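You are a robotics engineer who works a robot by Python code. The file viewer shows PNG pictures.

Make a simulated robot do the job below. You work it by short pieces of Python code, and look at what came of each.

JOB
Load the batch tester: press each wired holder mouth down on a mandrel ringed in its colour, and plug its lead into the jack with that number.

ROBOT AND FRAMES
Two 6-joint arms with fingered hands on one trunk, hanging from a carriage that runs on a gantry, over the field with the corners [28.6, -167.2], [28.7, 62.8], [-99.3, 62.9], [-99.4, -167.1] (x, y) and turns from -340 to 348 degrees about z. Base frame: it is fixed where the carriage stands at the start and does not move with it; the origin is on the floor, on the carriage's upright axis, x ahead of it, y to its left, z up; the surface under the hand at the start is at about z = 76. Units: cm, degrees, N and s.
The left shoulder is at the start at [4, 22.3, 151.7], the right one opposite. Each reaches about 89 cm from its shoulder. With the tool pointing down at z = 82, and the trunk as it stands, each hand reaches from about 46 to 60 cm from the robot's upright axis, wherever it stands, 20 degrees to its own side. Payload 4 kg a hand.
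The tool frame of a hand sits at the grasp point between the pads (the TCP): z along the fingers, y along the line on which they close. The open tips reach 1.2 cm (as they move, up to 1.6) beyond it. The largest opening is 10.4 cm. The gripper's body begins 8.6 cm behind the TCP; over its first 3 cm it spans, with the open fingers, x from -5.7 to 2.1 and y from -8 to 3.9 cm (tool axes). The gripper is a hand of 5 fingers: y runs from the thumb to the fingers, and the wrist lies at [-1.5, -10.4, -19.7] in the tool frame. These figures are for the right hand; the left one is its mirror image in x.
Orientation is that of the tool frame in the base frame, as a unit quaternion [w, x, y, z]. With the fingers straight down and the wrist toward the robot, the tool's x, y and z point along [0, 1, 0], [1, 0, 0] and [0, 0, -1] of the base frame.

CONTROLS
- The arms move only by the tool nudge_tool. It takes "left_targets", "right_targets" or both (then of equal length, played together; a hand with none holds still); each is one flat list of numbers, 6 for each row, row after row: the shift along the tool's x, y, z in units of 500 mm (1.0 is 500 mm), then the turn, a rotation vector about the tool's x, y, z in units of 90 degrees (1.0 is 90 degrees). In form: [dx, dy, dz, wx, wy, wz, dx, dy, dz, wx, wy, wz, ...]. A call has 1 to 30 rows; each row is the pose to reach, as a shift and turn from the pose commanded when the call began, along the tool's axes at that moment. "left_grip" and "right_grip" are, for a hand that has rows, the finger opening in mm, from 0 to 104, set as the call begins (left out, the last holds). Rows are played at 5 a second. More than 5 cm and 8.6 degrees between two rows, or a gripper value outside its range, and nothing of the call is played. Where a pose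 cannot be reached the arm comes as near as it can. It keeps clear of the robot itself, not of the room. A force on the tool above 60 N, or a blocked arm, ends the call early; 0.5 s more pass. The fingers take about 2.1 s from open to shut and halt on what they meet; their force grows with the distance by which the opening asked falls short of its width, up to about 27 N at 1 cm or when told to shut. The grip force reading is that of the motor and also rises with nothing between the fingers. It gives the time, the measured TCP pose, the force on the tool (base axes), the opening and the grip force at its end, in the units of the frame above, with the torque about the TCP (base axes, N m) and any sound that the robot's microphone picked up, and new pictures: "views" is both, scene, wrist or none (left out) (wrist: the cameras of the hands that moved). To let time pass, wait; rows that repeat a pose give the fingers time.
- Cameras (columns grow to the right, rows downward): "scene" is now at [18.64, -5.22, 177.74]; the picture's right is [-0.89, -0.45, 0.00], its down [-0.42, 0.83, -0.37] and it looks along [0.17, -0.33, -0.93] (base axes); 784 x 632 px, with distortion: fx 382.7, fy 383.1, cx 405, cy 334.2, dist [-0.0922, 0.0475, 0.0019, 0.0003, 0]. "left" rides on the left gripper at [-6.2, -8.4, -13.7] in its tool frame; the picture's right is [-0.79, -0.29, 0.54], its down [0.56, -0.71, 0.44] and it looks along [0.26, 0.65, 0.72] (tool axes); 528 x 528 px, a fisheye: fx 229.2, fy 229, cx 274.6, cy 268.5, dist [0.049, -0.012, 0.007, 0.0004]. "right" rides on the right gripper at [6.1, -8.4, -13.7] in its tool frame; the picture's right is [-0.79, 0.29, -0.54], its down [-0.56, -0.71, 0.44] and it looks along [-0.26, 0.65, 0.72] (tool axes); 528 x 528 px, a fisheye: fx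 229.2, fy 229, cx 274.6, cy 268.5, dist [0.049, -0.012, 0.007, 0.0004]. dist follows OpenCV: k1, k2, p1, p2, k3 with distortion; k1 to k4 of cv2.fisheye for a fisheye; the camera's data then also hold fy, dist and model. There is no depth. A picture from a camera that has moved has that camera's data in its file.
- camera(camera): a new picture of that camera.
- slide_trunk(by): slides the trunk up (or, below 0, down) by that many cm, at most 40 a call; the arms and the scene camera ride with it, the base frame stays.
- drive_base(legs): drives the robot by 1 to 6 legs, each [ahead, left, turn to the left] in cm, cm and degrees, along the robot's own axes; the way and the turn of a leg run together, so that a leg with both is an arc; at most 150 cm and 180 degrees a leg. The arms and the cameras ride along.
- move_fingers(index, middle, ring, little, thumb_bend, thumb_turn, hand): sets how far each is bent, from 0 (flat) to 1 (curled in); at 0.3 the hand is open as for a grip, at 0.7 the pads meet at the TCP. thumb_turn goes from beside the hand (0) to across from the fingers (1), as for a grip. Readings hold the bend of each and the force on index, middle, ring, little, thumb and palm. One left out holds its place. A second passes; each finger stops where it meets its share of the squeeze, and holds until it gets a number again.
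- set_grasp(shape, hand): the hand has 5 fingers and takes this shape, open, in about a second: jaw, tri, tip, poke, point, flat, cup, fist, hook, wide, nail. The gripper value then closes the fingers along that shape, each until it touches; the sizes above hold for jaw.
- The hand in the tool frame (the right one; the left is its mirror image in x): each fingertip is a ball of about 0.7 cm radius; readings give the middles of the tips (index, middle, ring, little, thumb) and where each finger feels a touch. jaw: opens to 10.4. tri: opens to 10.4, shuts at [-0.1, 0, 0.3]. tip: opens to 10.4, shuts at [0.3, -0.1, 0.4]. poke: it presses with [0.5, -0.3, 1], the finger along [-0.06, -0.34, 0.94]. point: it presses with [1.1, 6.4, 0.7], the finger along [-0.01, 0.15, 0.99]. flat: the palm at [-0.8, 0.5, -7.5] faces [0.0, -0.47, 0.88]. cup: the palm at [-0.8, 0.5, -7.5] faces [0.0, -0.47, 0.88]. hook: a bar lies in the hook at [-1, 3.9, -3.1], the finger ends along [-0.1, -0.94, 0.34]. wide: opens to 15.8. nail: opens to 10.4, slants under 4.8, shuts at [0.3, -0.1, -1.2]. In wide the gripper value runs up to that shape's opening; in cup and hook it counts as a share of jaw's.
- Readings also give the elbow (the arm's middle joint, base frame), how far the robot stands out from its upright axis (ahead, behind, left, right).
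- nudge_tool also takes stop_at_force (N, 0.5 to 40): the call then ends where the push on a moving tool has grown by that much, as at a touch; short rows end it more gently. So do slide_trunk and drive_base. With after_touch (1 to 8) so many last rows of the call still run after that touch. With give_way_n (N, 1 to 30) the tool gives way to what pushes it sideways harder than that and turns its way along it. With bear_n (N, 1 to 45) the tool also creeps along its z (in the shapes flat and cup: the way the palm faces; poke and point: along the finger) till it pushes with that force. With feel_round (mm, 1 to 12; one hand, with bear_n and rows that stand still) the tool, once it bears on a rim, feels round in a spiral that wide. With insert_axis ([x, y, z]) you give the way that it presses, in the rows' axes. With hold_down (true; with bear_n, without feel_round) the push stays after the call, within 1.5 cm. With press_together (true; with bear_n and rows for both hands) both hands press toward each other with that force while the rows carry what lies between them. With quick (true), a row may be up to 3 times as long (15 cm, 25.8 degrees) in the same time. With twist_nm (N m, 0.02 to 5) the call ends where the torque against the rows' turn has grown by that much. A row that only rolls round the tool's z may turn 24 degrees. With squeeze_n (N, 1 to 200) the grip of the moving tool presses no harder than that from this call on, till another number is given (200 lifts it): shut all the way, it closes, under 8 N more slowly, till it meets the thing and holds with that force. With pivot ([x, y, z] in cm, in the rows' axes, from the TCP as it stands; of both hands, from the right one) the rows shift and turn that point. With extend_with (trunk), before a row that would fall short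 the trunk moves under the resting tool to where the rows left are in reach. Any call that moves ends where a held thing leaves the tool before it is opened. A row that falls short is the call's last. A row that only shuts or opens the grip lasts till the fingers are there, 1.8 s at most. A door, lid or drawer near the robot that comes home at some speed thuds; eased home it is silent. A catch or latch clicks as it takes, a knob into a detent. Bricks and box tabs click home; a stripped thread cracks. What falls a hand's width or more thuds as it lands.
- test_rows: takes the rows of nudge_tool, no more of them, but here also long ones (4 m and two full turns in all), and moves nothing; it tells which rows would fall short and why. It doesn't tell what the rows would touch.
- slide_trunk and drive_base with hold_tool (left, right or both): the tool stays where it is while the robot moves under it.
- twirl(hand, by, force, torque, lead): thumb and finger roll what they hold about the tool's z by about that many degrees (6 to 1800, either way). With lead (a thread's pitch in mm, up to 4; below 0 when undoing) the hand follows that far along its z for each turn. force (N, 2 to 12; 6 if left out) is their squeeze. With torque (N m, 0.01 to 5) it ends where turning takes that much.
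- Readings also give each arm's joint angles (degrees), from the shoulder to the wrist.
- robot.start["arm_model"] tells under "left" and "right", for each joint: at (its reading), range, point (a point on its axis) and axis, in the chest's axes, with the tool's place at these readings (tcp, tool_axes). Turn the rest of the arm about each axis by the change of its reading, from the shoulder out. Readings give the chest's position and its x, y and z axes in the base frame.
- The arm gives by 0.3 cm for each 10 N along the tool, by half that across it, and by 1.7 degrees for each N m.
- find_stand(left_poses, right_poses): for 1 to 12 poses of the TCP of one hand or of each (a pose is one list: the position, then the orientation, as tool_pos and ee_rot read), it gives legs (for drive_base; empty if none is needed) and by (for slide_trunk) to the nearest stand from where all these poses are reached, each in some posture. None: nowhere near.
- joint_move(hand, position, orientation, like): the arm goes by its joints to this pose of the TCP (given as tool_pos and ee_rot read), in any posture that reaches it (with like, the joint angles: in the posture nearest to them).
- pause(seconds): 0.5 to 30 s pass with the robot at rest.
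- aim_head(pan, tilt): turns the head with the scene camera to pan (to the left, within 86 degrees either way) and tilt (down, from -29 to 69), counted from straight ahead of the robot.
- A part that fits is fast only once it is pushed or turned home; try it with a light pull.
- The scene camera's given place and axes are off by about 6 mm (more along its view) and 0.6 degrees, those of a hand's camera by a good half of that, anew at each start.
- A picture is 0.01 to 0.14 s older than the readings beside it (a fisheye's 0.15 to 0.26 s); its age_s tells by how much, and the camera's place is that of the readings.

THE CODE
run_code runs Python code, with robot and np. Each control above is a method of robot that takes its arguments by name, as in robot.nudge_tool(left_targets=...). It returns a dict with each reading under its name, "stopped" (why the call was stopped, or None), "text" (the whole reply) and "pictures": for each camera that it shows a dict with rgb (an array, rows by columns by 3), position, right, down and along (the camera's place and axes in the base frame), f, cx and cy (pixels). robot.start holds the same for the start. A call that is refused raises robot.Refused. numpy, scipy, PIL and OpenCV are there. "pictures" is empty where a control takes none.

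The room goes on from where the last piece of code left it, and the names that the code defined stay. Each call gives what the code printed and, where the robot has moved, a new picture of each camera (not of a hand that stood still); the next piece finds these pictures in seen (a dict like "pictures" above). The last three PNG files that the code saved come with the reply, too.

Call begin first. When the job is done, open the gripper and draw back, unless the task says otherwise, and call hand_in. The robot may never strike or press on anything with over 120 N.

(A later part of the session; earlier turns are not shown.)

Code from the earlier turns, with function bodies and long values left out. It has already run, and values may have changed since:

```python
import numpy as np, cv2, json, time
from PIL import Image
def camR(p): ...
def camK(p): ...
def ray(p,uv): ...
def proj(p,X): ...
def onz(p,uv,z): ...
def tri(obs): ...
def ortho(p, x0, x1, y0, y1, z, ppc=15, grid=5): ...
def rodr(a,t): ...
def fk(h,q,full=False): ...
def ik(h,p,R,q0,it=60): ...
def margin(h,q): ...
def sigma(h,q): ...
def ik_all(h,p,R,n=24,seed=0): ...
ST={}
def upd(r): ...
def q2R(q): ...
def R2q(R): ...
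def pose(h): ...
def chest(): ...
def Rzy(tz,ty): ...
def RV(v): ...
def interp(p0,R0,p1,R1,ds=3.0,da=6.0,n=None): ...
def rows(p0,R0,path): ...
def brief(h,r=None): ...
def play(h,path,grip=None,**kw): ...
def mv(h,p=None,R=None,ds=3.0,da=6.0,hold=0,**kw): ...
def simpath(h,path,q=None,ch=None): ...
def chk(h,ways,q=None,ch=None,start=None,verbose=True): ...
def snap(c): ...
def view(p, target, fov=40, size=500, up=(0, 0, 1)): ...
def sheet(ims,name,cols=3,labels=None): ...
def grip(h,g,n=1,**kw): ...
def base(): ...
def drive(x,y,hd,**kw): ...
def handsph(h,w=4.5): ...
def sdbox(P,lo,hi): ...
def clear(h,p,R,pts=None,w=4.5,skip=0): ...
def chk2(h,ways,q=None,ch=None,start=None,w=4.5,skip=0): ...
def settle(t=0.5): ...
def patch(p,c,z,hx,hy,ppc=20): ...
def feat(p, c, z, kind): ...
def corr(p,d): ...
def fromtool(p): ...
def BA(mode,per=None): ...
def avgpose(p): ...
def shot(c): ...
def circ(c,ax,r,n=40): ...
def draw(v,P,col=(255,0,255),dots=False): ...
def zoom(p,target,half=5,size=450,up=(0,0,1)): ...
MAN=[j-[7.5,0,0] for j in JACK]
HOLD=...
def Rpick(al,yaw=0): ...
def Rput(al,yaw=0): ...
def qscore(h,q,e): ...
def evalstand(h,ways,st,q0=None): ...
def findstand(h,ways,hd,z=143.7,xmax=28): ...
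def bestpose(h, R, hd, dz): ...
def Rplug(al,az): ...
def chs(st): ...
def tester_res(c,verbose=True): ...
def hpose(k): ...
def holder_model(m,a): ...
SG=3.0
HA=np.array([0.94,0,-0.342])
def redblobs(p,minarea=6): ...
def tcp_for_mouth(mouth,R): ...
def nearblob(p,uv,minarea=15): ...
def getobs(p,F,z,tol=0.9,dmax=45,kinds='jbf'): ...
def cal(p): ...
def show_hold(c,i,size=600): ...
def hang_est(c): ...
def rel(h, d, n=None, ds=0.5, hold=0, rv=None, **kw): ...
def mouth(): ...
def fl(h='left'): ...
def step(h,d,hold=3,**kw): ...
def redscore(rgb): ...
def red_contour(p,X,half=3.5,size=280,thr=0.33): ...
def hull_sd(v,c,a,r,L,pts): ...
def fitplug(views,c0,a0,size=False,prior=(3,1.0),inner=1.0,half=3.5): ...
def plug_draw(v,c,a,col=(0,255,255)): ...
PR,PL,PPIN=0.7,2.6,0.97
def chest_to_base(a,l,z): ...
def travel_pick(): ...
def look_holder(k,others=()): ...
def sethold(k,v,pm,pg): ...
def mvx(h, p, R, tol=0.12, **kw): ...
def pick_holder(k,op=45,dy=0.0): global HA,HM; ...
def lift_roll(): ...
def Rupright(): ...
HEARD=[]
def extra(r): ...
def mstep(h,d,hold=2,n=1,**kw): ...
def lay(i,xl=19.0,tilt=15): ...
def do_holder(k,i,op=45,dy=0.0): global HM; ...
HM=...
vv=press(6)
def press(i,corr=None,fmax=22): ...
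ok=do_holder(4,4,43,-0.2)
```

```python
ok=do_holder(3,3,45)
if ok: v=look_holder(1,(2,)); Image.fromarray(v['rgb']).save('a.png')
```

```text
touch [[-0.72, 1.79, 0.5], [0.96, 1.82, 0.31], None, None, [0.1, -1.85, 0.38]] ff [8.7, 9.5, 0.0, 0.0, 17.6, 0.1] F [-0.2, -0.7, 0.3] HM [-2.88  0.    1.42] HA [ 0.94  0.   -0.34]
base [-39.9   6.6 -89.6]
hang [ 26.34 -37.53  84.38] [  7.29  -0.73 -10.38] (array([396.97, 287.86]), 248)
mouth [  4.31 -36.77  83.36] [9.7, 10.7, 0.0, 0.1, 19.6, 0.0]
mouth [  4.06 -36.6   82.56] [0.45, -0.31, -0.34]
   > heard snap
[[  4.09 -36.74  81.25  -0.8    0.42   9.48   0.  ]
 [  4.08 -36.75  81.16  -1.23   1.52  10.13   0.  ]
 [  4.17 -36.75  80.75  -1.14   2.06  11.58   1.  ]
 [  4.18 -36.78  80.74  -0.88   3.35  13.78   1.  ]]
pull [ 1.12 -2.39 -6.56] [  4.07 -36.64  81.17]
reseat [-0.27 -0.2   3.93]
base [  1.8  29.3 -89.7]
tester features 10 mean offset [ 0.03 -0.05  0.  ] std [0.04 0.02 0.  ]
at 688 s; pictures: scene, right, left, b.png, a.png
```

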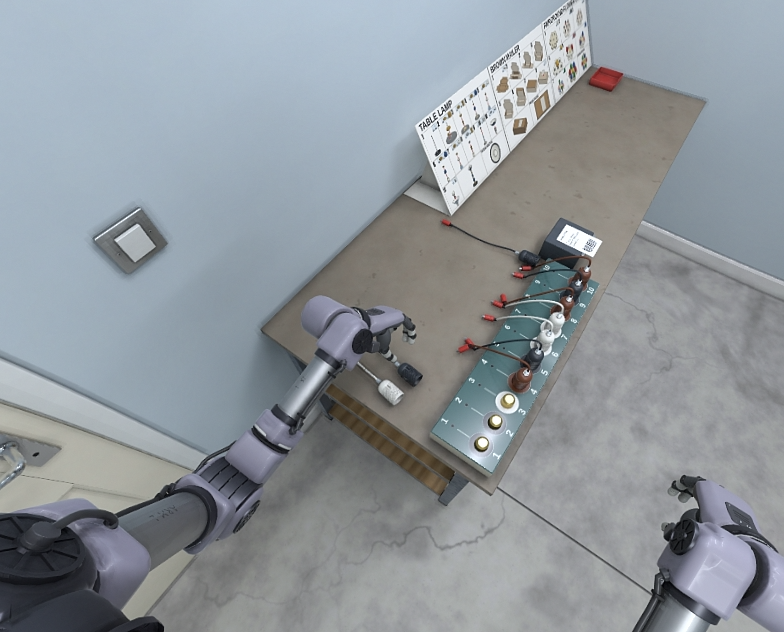

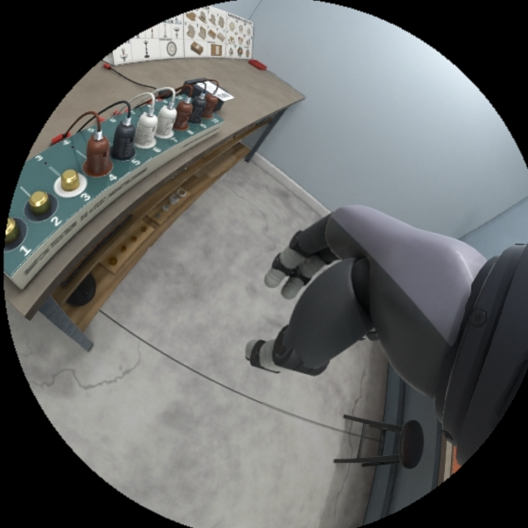

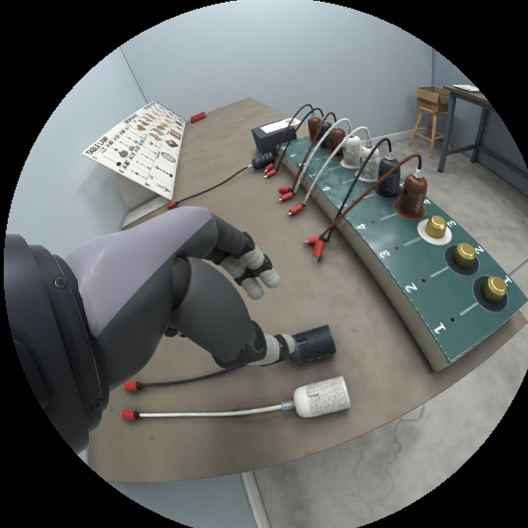

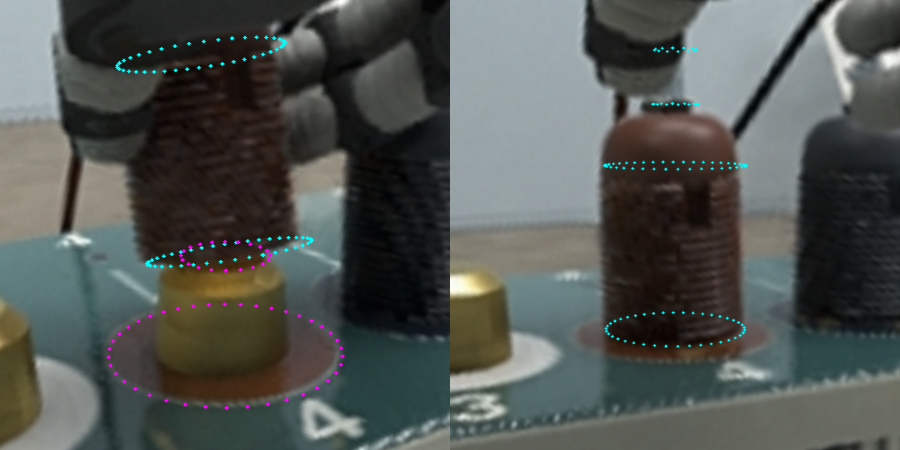

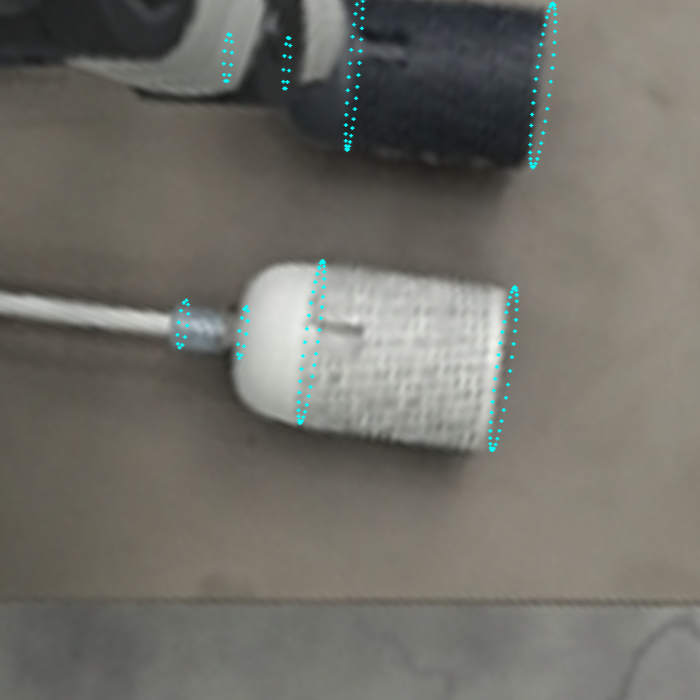

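```python
sethold(1,v,(494,366),(171,324))
ok=do_holder(1,2,45)
if ok: v=look_holder(2); Image.fromarray(v['rgb']).save('a.png')
```

```text
1 [[ 25.94 -17.75]
 [ 33.34 -18.74]] 7.464022028758948
touch [[-0.67, 1.69, 0.51], [1.04, 1.8, 0.27], None, None, [0.14, -1.9, 0.44]] ff [9.4, 9.7, 0.0, 0.0, 18.7, 0.0] F [-1.1, 0.2, 1.2] HM [-2.75  0.    1.48] HA [ 0.94  0.   -0.34]
base [-39.7  12.8 -89.6]
hang [ 26.63 -31.87  84.89] [  7.62  -1.22 -10.21] (array([392.59, 287.1 ]), 242)
mouth [  4.14 -30.64  83.32] [9.8, 10.1, 0.0, 0.1, 19.4, 0.0]
mouth [  4.11 -30.59  82.5 ] [-0.63, -0.43, -0.4]
   > heard snap
[[  4.03 -30.81  81.43  -2.12   0.51   9.47   0.  ]
 [  4.03 -30.8   81.26  -2.35   2.14  12.49   0.  ]
 [  3.87 -30.85  80.97  -2.44   1.67  10.36   1.  ]
 [  3.91 -30.87  80.93  -2.94   2.68  13.35   1.  ]]
pull [-0.78 -4.01 -4.74] [  4.   -30.64  81.1 ]
reseat [-0.7  -0.44  3.86]
base [  1.   22.4 -89.7]
tester features 9 mean offset [-0.1  -0.12  0.  ] std [0.03 0.02 0.  ]
at 759 s; pictures: scene, right, left, b.png, a.png
```

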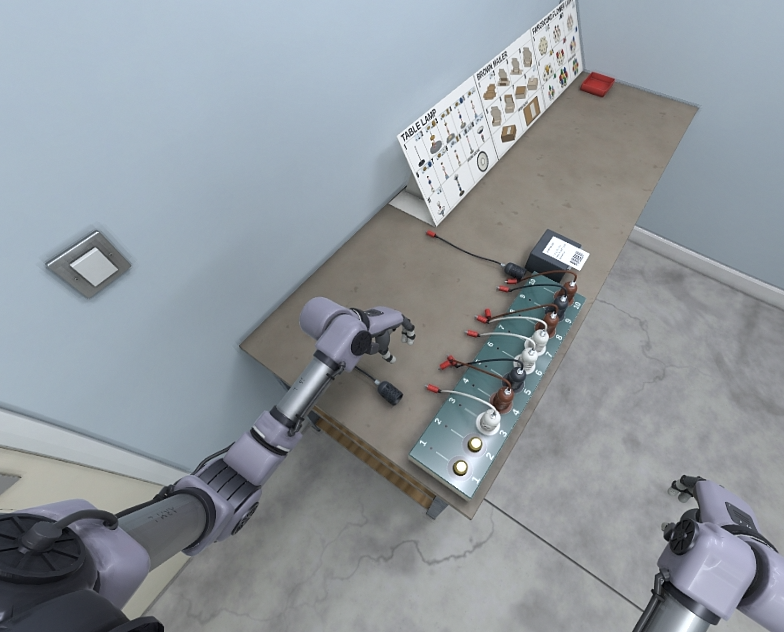

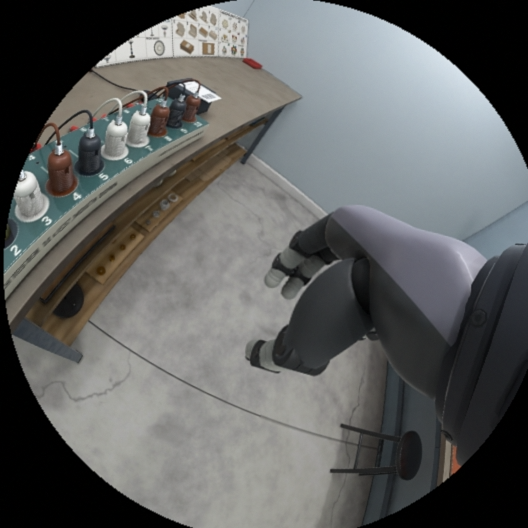

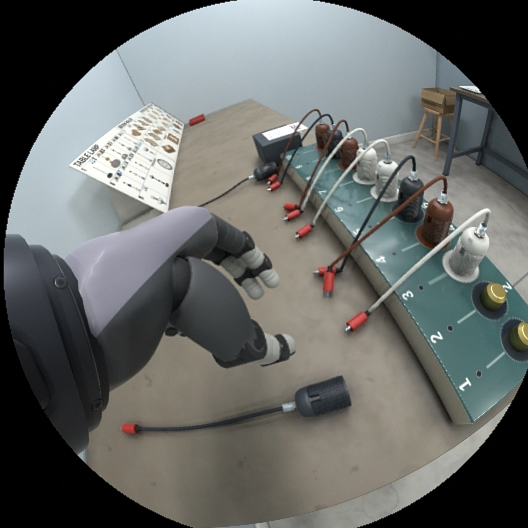

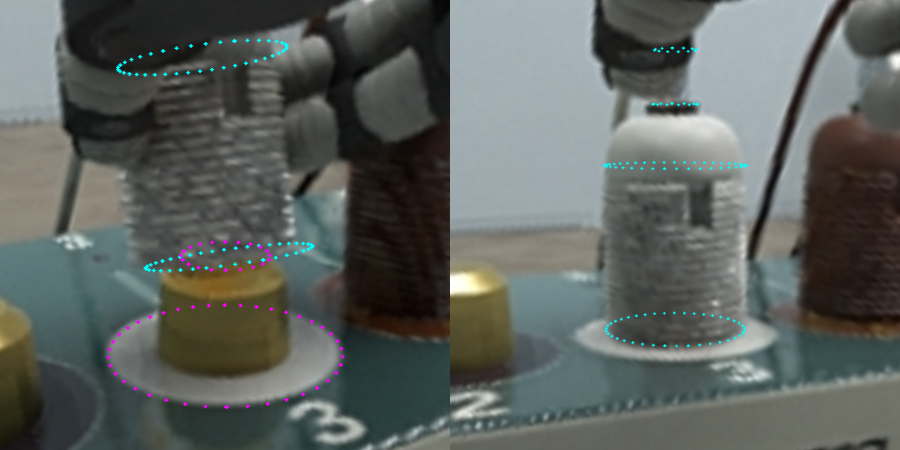

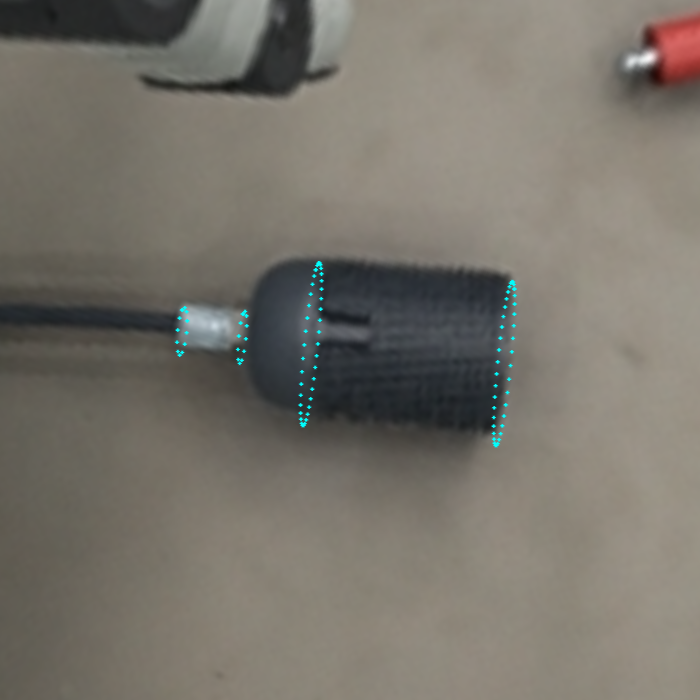

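```python
HOLD[2][0][1]-=0.05
ok=do_holder(2,1,45)
if ok:
    m,a=hpose(10); g=m+SG*a
    drive(g[0]-27,g[1]+47,-90)
    mv('left',[g[0]+2,g[1]-6,94],Rpick(20),hold=1); settle()
    c=shot('left'); tester_res(c); c10=c
    v=zoom(c,g+[0,0,0],9,800,up=(0,-1,0))
    for P in holder_model(m,a): draw(v,P,(0,255,255),True)
    Image.fromarray(v['rgb']).save('a.png')
```

```text
touch [[-0.66, 1.8, 0.51], [1.04, 1.77, 0.32], None, None, [0.13, -1.75, 0.45]] ff [10.7, 12.0, 0.1, 0.0, 21.5, 0.1] F [0.9, 0.2, 2.4] HM [-2.69  0.    1.41] HA [ 0.94  0.   -0.34]
base [-39.9  18.9 -89.7]
hang [ 25.75 -22.96  84.82] [  6.63   1.65 -10.15] (array([407.57, 302.17]), 277)
mouth [  4.06 -24.9   83.36] [9.2, 10.3, 0.0, 0.0, 18.9, 0.1]
mouth [  4.2  -24.65  82.58] [-0.32, -0.01, -0.56]
   > heard snap
[[  4.1  -24.67  81.34  -1.55   1.98   9.39   0.  ]
 [  4.04 -24.74  81.14  -1.64   3.84  14.33   0.  ]
 [  4.01 -24.71  80.86  -2.35   2.36  13.13   1.  ]
 [  4.   -24.72  80.83  -1.47   2.37  15.49   1.  ]]
pull [ 0.04 -2.51 -3.12] [  4.16 -24.4   81.05]
reseat [-1.09  1.95  6.3 ]
base [ -6.2 -28.2 -89.4]
tester features 1 mean offset [0.02 0.26 0.  ] std [0. 0. 0.]
at 829 s; pictures: scene, right, left, b.png, a.png
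```

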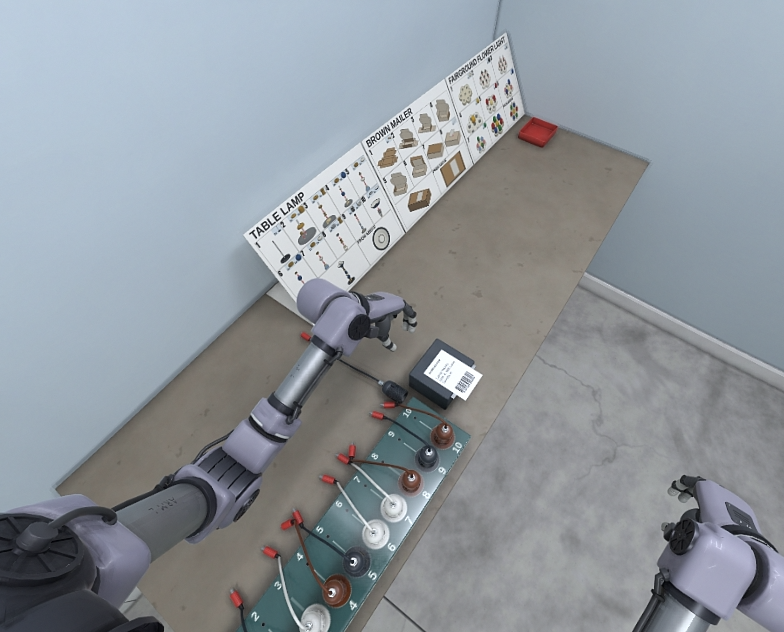

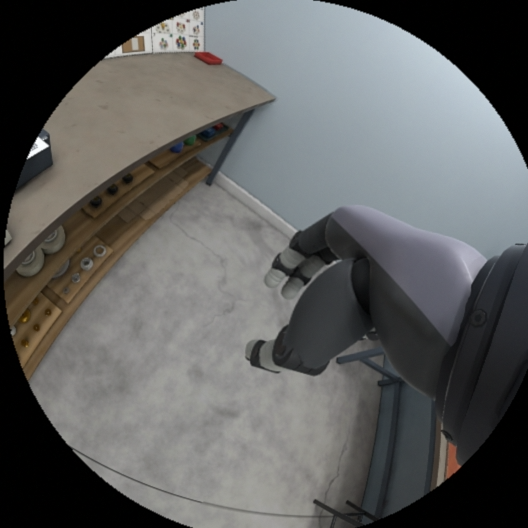

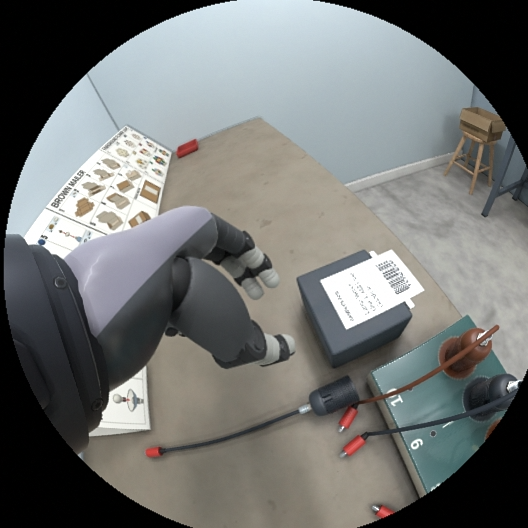

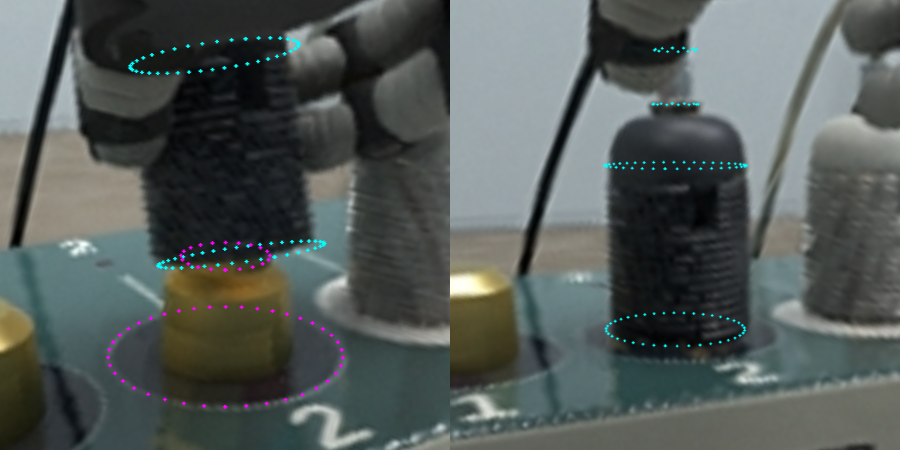

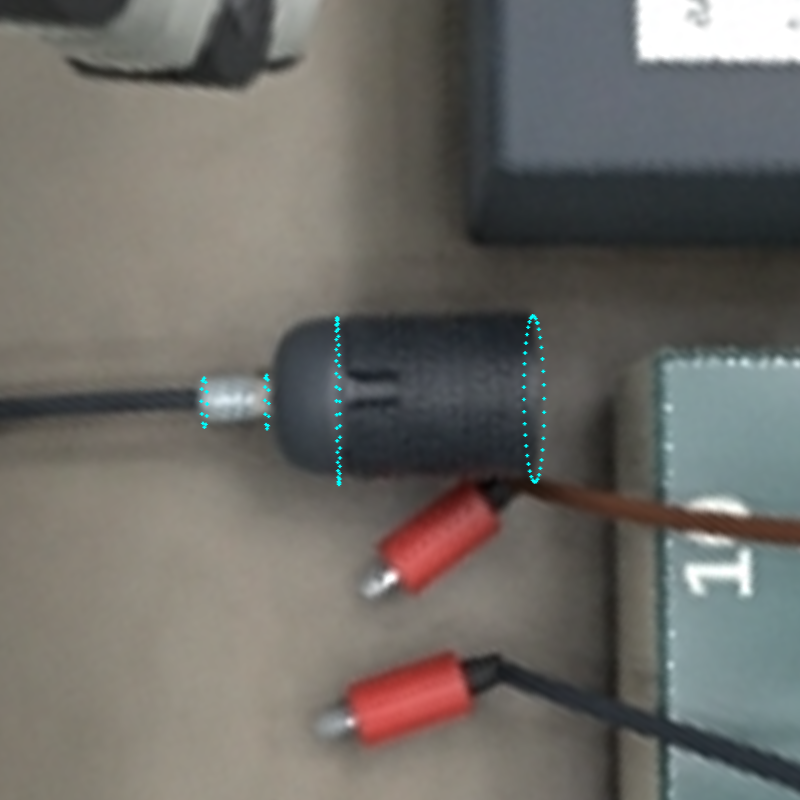

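```python
print('printer corner',onz(v,[[472,240]],76.1))
HOLD[10][0][1]-=0.1;HOLD[10][1][1]-=0.1
SG=3.65
ok=pick_holder(10,44)
SG=3.0
if ok:
    p0,R0=pose('left')
    mv('left',p0+[0.5,0,0.6],R0,ds=0.5); mv('left',p0+[7,0.5,0.8],Rpick(20,0),ds=0.7)
    r=mv('left',p0+[7,0.5,0.05],Rpick(20,0),ds=0.3,hold=1,stop_at_force=4); brief('left')
    tp,tR=pose('left'); m=tp+tR@HM; a=tR@HA; HOLD[10]=(list(m[:2]),list((m+7.4*a)[:2]),'K')
    grip('left',46,4); rel('left',[0,0,12],ds=1.0)
    v=look_holder(10); Image.fromarray(v['rgb']).save('a.png')
```

```text
printer corner [[ 18.47 -79.89  76.1 ]]
touch [[-0.71, 1.92, 0.48], [0.84, 1.86, 0.31], None, None, [0.08, -1.69, 0.45]] ff [10.6, 9.8, 0.0, 0.0, 19.5, 0.1] F [0.1, -0.4, 0.4] HM [-3.12  0.    1.65] HA [ 0.94  0.   -0.34]
left t 840.6 stop None p [ 27.97 -75.6   78.58] tz [-0.35  0.   -0.94] ty [-0. -1.  0.] F [-0.5, 0.0, -0.1] T [0.02, 0.01, 0.01] w 2.75 gf 20.4 ff [9.6, 9.9, 0.0, 0.0, 18.8, 0.0] q [2.2, 19.0, 0.0, 78.6, 45.7, -46.9, -10.1]
base [  0.7 -28.6 -90. ]
tester features 3 mean offset [0.01 0.04 0.  ] std [0.03 0.15 0.  ]
at 849 s; pictures: scene, right, left, a.png
```

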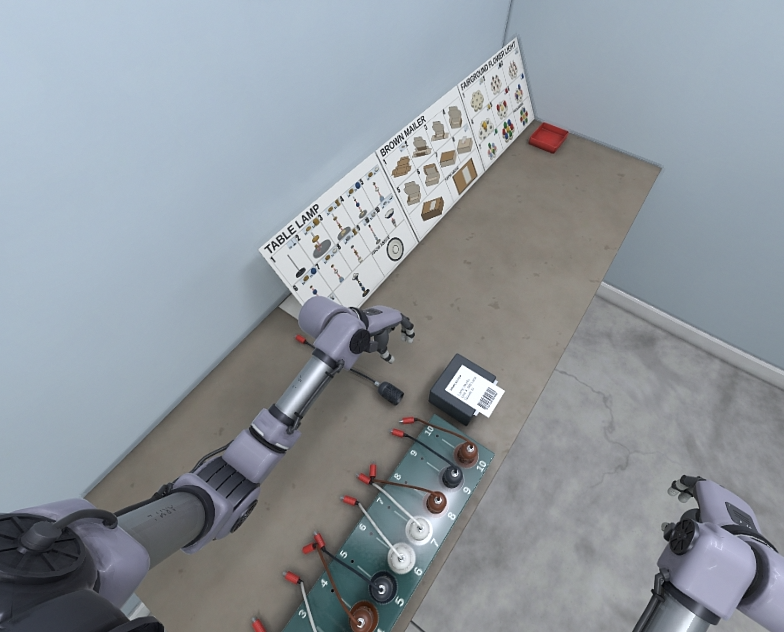

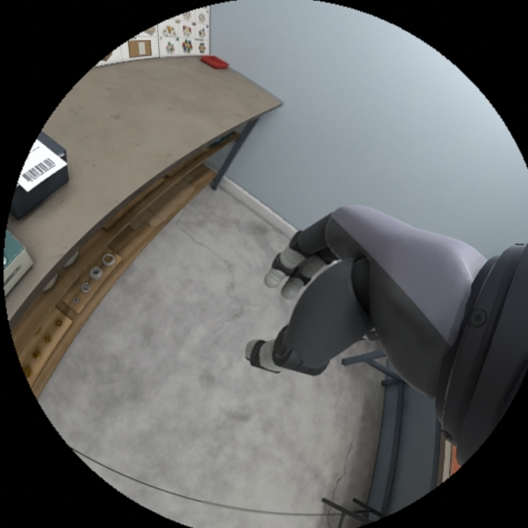

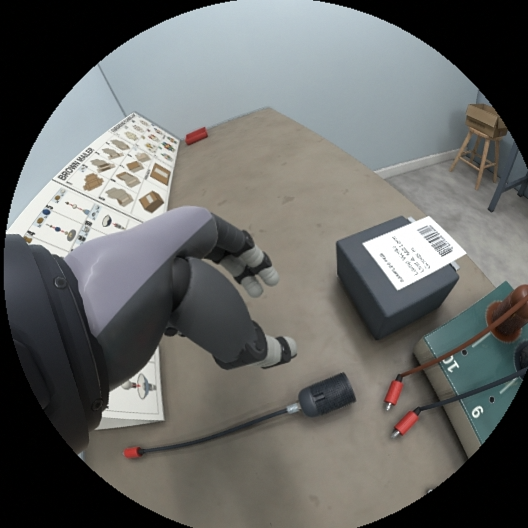

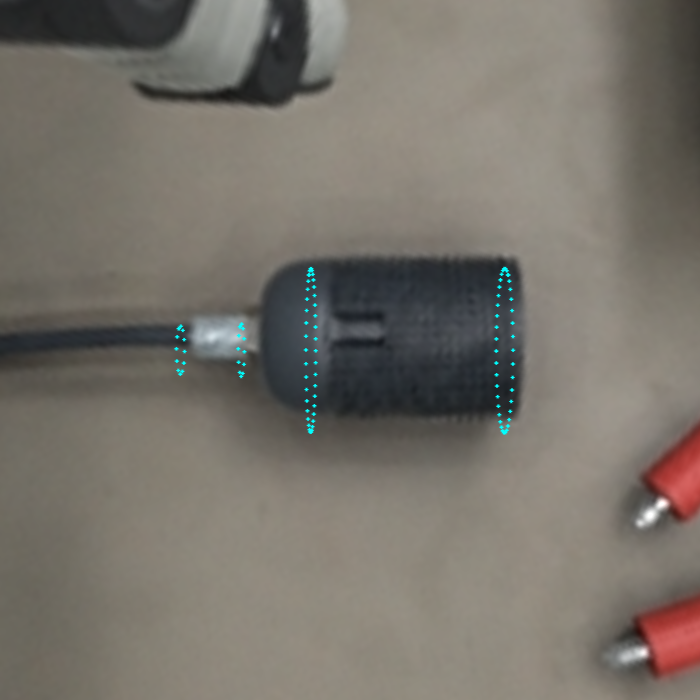

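```python
sethold(10,v,(516,338),(191,338))
ok=pick_holder(10,46)
if ok:
    p0,R0=pose('left'); mv('left',p0+[0.6,0,5],R0,ds=1.0); mv('left',[p0[0]+3,p0[1]+1,101],Rpick(20),ds=1.5)
    drive(-2,18,-90)
    HM=0.5*HM+0.5*np.array([-2.8,0,1.42])
    r=mv('left',chest_to_base(43.5,46,102),Rput(20),ds=1.0,da=4,hold=1); print(r.get('left_touch'))
    c=lay(0)
    if c is not None:
        v0=show_hold(c,0,450); vv=press(0)
        if vv is not False:
            sheet([v0,cv2.resize(vv['rgb'],(450,450))],'b.png',2); travel_pick()
            drive(-3,20,-90)
```

```text
10 [[ 24.18 -75.86]
 [ 31.62 -75.88]] 7.437128238521071
touch [[-0.71, 1.73, 0.56], [1.05, 1.74, 0.3], None, None, [-0.04, -1.92, 0.37]] ff [8.0, 9.7, 0.1, 0.1, 17.6, 0.0] F [0.2, -0.6, 0.9] HM [-2.77  0.    1.66] HA [ 0.94  0.   -0.34]
base [ -2.5  18.  -89.3]
[[-0.75, 1.6, 0.52], [0.95, 1.73, 0.24], None, None, [0.03, -1.86, 0.36]]
base [-40.2  24.7 -90. ]
hang [ 26.23 -17.61  84.59] [  7.36   0.95 -10.39] (array([405.08, 301.12]), 256)
mouth [  4.21 -18.74  83.5 ] [8.7, 10.5, 0.0, 0.0, 18.9, 0.0]
mouth [  4.07 -18.65  82.53] [2.45, 0.17, 0.95]
   > heard snap
[[  4.05 -19.03  81.16  -1.26   1.75  12.27   0.  ]
 [  4.04 -19.06  81.05  -0.28   3.61  14.26   0.  ]
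 [  4.09 -18.96  80.9   -1.67   2.82  14.49   1.  ]
 [  4.03 -19.05  80.91  -0.32   1.94  16.97   1.  ]]
pull [ 1.94 -2.98 -3.9 ] [  4.02 -18.82  81.09]
reseat [ 0.53 -1.43  6.33]
base [ -2.7  20.  -90.1]
at 922 s; pictures: scene, right, left, b.png
```

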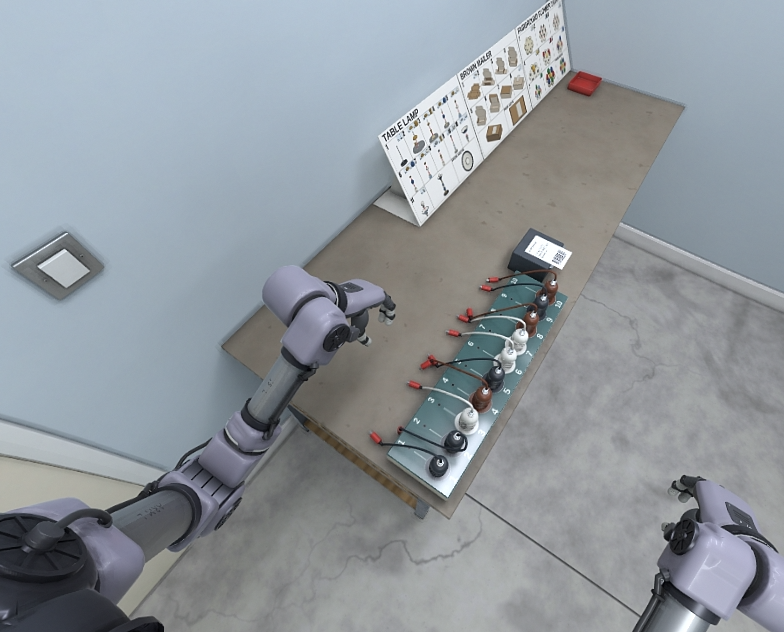

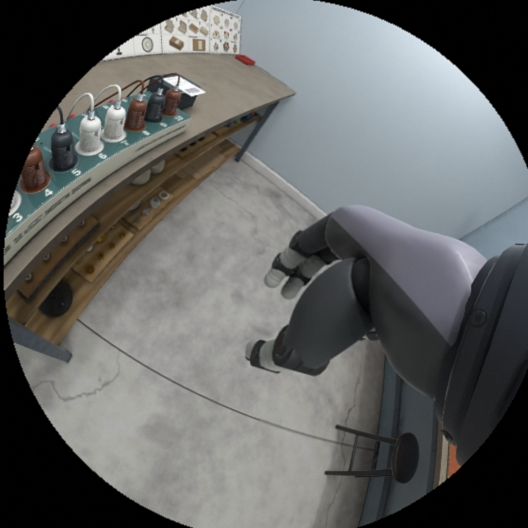

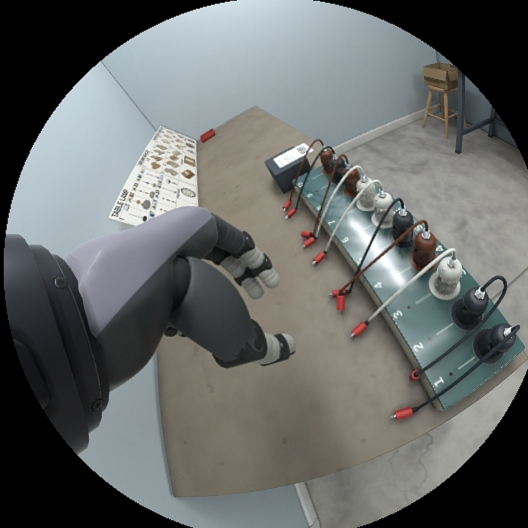

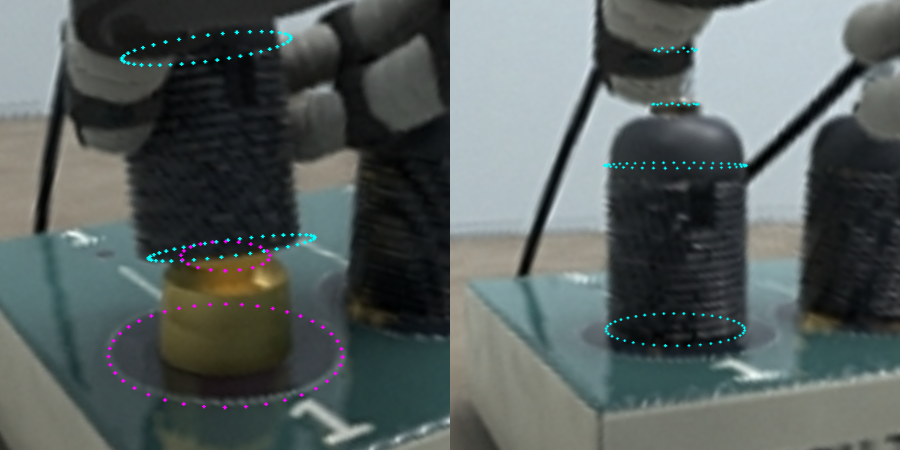

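```python
ways=[([26,-32,88],Rpick(0)),([30,-26,84],Rpick(35)),([28,-40,84],Rpick(35))]
chk2('left',ways)
V=[]
for p,R in ways:
    mv('left',p,R,hold=1); settle(); V.append(shot('left'))
sheet([zoom(V[0],[14,-26,81],15,800,up=(0,-1,0)),zoom(V[1],[12,-24,84],14,800)],'a.png',2)
```

```text
left [ 26. -32.  88.] err 0.00 sig 8.2 rollmin 3 q [  6.   3.  95.   3. -63.   0.] clear table 10.8
left [ 30. -26.  84.] err 0.01 sig 6.5 rollmin 7 q [ -3.  28.  88.  66. -50.  -5.] clear table 6.3
left [ 28. -40.  84.] err 0.01 sig 5.0 rollmin 18 q [ 27.  18.  53.  60. -53. -17.] clear table 6.3
at 929 s; pictures: scene, left, a.png
```

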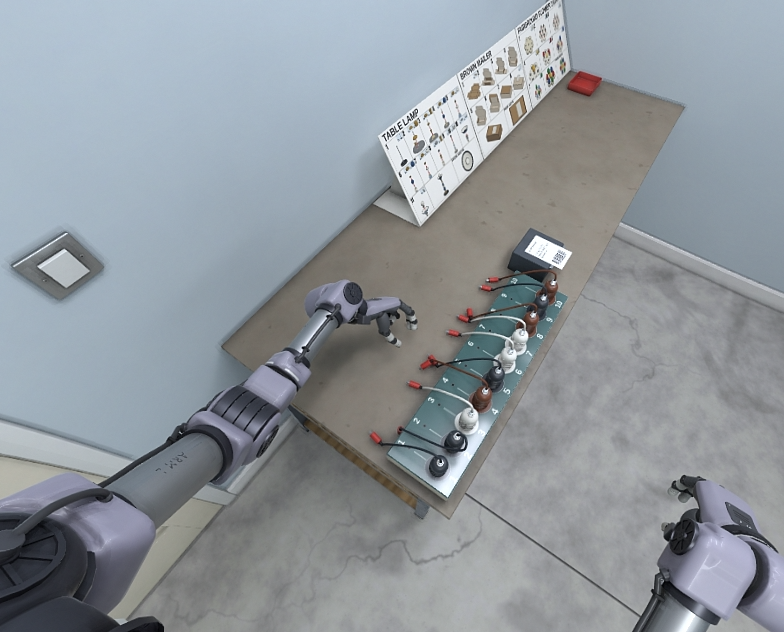

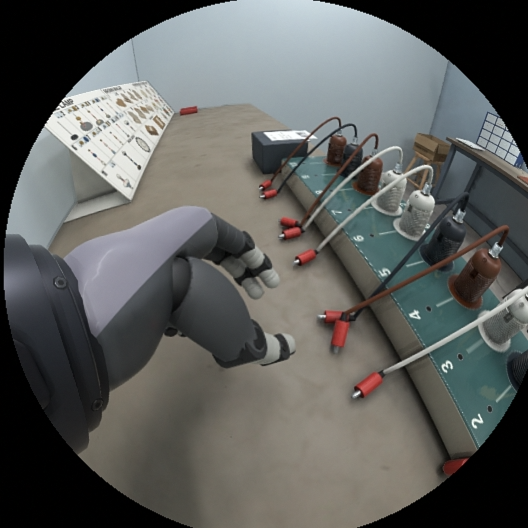

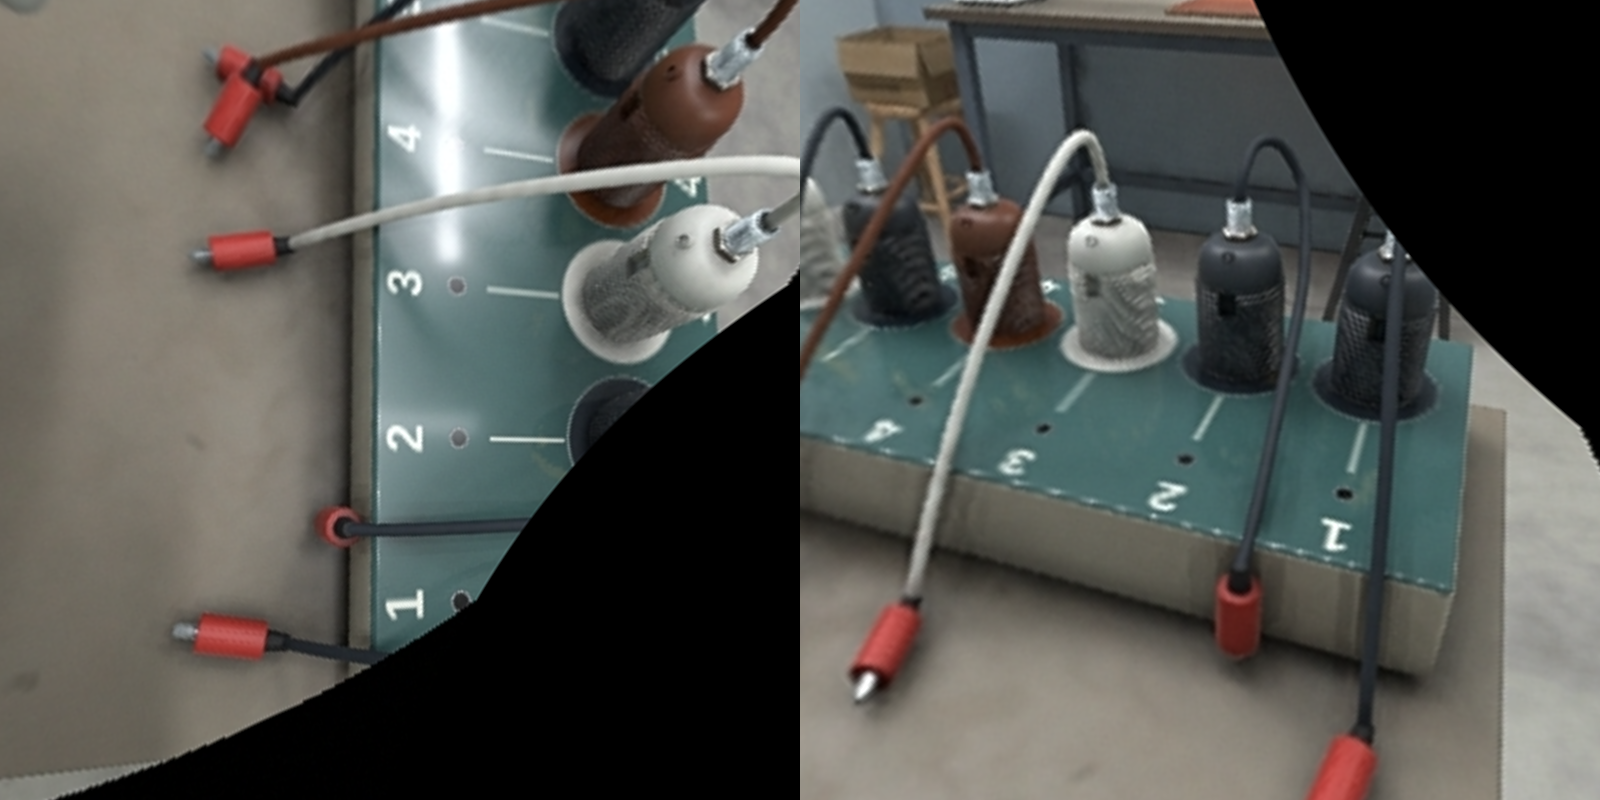

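```python
def fitplug(views,c0,a0,size=False,prior=(3,1.0),half=3.5,inner=0.05,retri=True,pins=None):
    c0=np.array(c0,float);a0=np.array(a0,float);a0/=np.linalg.norm(a0)
    Z=[red_contour(p,c0,half) for p in views]; Z=[z for z in Z if z[1] is not None]
    if len(Z)>=2 and retri:
        c0=tri([(v,np.argwhere(v['mask']).mean(0)[::-1]) for v,_ in Z])[0]
    u=np.cross(a0,[0.3,0.5,0.8]);u/=np.linalg.norm(u);w=np.cross(a0,u)
    def un(x):
        a=a0+x[3]*u+x[4]*w; return c0+x[:3],a/np.linalg.norm(a),PR+x[5],PL+x[6]
    nv=len(Z)
    def res(x):
        c,a,r,L=un(x)
        return np.concatenate([hull_sd(v,c+x[7+2*j]*v['right']+x[8+2*j]*v['down'],a,r,L,pts) for j,(v,pts) in enumerate(Z)])
    x=np.zeros(7+2*nv); sp=np.r_[[prior[0]]*3,[prior[1]]*2,[0.3 if size else 0.02]*2,[0.06]*(2*nv)]
    for it in range(25):
        d=res(x); J=np.stack([(res(x+0.01*np.eye(len(x))[k])-d)/0.01 for k in range(len(x))],1)
        sc=0.3 if it<5 else 0.1
        W=np.where(d<0,1/(1+(d/(inner if it>=10 else sc))**2),1/np.sqrt(1+(d/sc)**2))/0.12**2
        dx=-np.linalg.solve(J.T@(W[:,None]*J)+np.diag(1/sp**2),J.T@(W*d)+x/sp**2); x+=np.clip(dx,-0.3,0.3)
        if it>10 and np.abs(dx).max()<2e-3: break
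    c,a,r,L=un(x)
    return c,a,r,L,np.median(np.abs(d)),Z
def show_plug(views,c,a,name='a.png',half=3,size=400,more=()):
    ims=[]
    for p in views:
        v=zoom(p,c,half,size); plug_draw(v,c,a); ims.append(v)
    if name: sheet(ims+list(more),name,4)
    return ims
c_,a_,r_,L_,e_,Z=fitplug(V,[19.5,-32,77.3],[0.95,0,-0.3],size=True); print(c_,a_,r_,L_,e_)
show_plug(V,c_,a_)
```

```text
[ 19.9  -32.96  76.76] [ 0.96  0.17 -0.2 ] 0.7143645206886386 2.5173995170518446 0.028815200465244745
at 929 s; pictures: a.png
```

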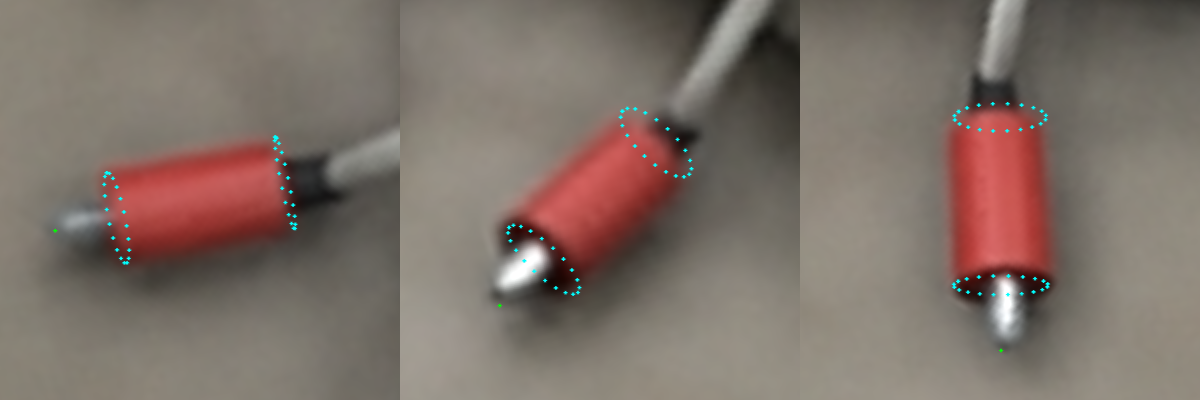

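```python
v=zoom(V[1],[12,-24,84],14,800)
n=np.cross(np.array([18.2,-33.3,0])-[4.28,-30.64,0],[0,0,1]); 
for uv in [(303,185),(283,132),(240,190),(200,290),(165,390),(135,500),(113,600)]:
    d=ray(v,uv)[0]; t=(np.array([4.28,-30.64,0])-v['position'])@n/(d@n); print(v['position']+t*d)
PR,PL=0.715,2.55
def Rgr(al,psi):  # left hand, index toward the lead, leaning al toward the lead
    a=np.radians(al); return RV([0,0,psi])@Rzy([np.sin(a),0,-np.cos(a)],[0,-1,0])
for xr in(-8,-4,0):
  for zc in (133,139):
    print(xr,zc)
    ch=chs((xr,-72.7+44,-90,zc))
    q,e=ik('left',ch[1].T@(np.array([20,-72.7,90])-ch[0]),ch[1].T@Rgr(12,-15),[0,5,0,95,0,-60,0])
    q=chk2('left',[([20,-72.7,77.1],Rgr(12,-15)),([19,-72.7,84],Rgr(-30,-8)),([13,-72.7,88],Rplug(12,0)),([11.9,-72.7,82.6],Rplug(12,0))],q=q,ch=ch,start=(np.array([20,-72.7,90.]),Rgr(12,-15)),w=1.4,skip=14)
    pts,axs=fk('left',q,True)[2:]; print('   forearm',ch[1]@pts[3]+ch[0],'wrist',ch[1]@pts[4]+ch[0],'axis6',ch[1]@axs[4])
```

```text
[  4.7  -30.72  88.56]
[  5.71 -30.91  90.95]
[  8.5  -31.45  89.52]
[ 11.26 -31.97  86.64]
[ 13.73 -32.45  83.7 ]
[ 16.09 -32.9   80.23]
[ 18.07 -33.28  76.82]
-8 133
left [ 20.  -72.7  77.1] err 0.00 sig 8.6 rollmin -1 q [ -8.  -1. 100.  -1. -54. -19.] clear tester 2.3
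left [ 19.  -72.7  84. ] err 0.00 sig 8.1 rollmin 2 q [ -7.  24. 107.  53. -61.   4.] clear printer 2.1
left [ 13.  -72.7  88. ] err 0.00 sig 6.3 rollmin 26 q [ -6.  28.  91. 110. -52.  -7.] clear printer 3.8
left [ 11.9 -72.7  82.6] err 0.00 sig 6.1 rollmin 23 q [ -2.  23.  78. 111. -56. -17.] clear printer 2.0
   forearm [ 29.62 -43.37  96.2 ] wrist [ 31.51 -62.26  85.24] axis6 [-0.03 -0.24  0.97]
-8 139
left [ 20.  -72.7  77.1] err 0.00 sig 7.7 rollmin -1 q [ -6.  -1.  87.  -1. -42. -19.] clear tester 2.3
left [ 19.  -72.7  84. ] err 0.00 sig 7.7 rollmin 2 q [ -5.  20.  96.  54. -56.  -6.] clear printer 2.1
left [ 13.  -72.7  88. ] err 0.00 sig 6.1 rollmin 22 q [ -1.  24.  74. 113. -58. -19.] clear printer 3.8
left [ 11.9 -72.7  82.6] err 0.01 sig 4.6 rollmin 19 q [  6.  19.  55. 114. -63. -32.] clear printer 2.0
   forearm [ 28.4  -46.49 100.16] wrist [ 31.51 -62.26  85.25] axis6 [ 0.14 -0.42  0.9 ]
-4 133
left [ 20.  -72.7  77.1] err 0.00 sig 8.7 rollmin -11 q [ -8.  -8. 100.  -7. -53. -21.] clear tester 2.3
left [ 19.  -72.7  84. ] err 0.00 sig 8.5 rollmin -5 q [ -6.  17. 109.  45. -64.   4.] clear printer 2.1
left [ 13.  -72.7  88. ] err 0.00 sig 6.2 rollmin 18 q [ -7.  22.  95. 102. -51.  -3.] clear printer 3.8
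left [ 11.9 -72.7  82.6] err 0.00 sig 6.1 rollmin 18 q [ -3.  18.  82. 104. -54. -14.] clear printer 2.0
   forearm [ 30.24 -42.89  95.41] wrist [ 31.51 -62.26  85.24] axis6 [-0.06 -0.19  0.98]
-4 139
left [ 20.  -72.7  77.1] err 0.00 sig 7.4 rollmin -9 q [ -6.  -6.  87.  -7. -42. -18.] clear tester 2.3
left [ 19.  -72.7  84. ] err 0.00 sig 8.2 rollmin -4 q [ -5.  14.  98.  47. -58.  -5.] clear printer 2.1
left [ 13.  -72.7  88. ] err 0.00 sig 6.0 rollmin 15 q [ -3.  19.  79. 107. -55. -16.] clear printer 3.8
left [ 11.9 -72.7  82.6] err 0.01 sig 5.0 rollmin 15 q [  4.  15.  61. 110. -59. -30.] clear printer 2.0
   forearm [ 29.47 -45.71  99.47] wrist [ 31.51 -62.26  85.24] axis6 [ 0.11 -0.39  0.91]
0 133
left [ 20.  -72.7  77.1] err 0.00 sig 8.4 rollmin -20 q [ -8. -15.  98. -13. -52. -22.] clear tester 2.3
left [ 19.  -72.7  84. ] err 0.00 sig 8.8 rollmin -13 q [ -6.   8. 110.  38. -68.   3.] clear printer 2.1
left [ 13.  -72.7  88. ] err 0.00 sig 6.2 rollmin 10 q [ -8.  16.  98.  93. -51.   0.] clear printer 3.8
left [ 11.9 -72.7  82.6] err 0.00 sig 6.0 rollmin 12 q [ -4.  12.  85.  98. -53. -12.] clear printer 2.0
   forearm [ 30.58 -42.54  94.76] wrist [ 31.51 -62.26  85.24] axis6 [-0.08 -0.16  0.98]
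0 139
left [ 20.  -72.7  77.1] err 0.00 sig 6.9 rollmin -17 q [ -6. -12.  85. -14. -41. -17.] clear tester 2.3
left [ 19.  -72.7  84. ] err 0.00 sig 7.9 rollmin -10 q [ -5.   7.  99.  40. -60.  -5.] clear printer 2.1
left [ 13.  -72.7  88. ] err 0.00 sig 6.0 rollmin 9 q [ -3.  14.  82. 100. -53. -14.] clear printer 3.8
left [ 11.9 -72.7  82.6] err 0.01 sig 5.1 rollmin 11 q [  3.  11.  65. 105. -56. -28.] clear printer 2.0
   forearm [ 30.33 -45.19  98.94] wrist [ 31.51 -62.26  85.24] axis6 [ 0.09 -0.37  0.92]
at 929 s; pictures: none, as the robot has not moved
```

```python
mv('left',[30,-30,98],Rpick(0))
drive(-8,-72.7+44,-90)
r=upd(robot.slide_trunk(by=134-ST['chest position'][2])); extra(r)
r=upd(robot.aim_head(pan=22,tilt=62))
def fit_flat(views,c0,psi0):
    a0=[np.cos(np.radians(psi0)),np.sin(np.radians(psi0)),-0.03]
    c,a,_,_,e,Z=fitplug(views,c0,a0,half=2.8)
    return c,a,e
def look_plugs(y,xs=(27,31)):
    Vs=[]
    for p,R in (([27,y-10,85],Rpick(5)),([27,y-4,83],Rpick(30))):
        mv('left',p,R,hold=1); settle(); Vs.append(shot('left'))
    return Vs
chk2('left',[([27,-80,85],Rpick(5)),([27,-74,83],Rpick(30))])
V=look_plugs(-70)
P10=fit_flat(V,[19.25,-72.7,76.8],35); P9=fit_flat(V,[19.7,-68.7,76.8],15); print(P10,P9)
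sheet(show_plug(V,*P10[:2],name=None)+show_plug(V,*P9[:2],name=None),'a.png',4)
```

```text
base [ -8.1 -28.8 -90. ]
left [ 27. -80.  85.] err 0.00 sig 9.0 rollmin 15 q [  4.  17.  98.  20. -65.   4.] clear printer 6.6
left [ 27. -74.  83.] err 0.00 sig 6.8 rollmin 21 q [ -7.  34.  98.  61. -50.   4.] clear table 5.4
(array([ 19.74, -72.93,  76.86]), array([0.73, 0.65, 0.23]), np.float64(0.014585686635550144)) (array([ 19.97, -69.08,  76.93]), array([ 0.92,  0.31, -0.24]), np.float64(0.014070151986663103))
at 940 s; pictures: scene, right, left, a.png
```

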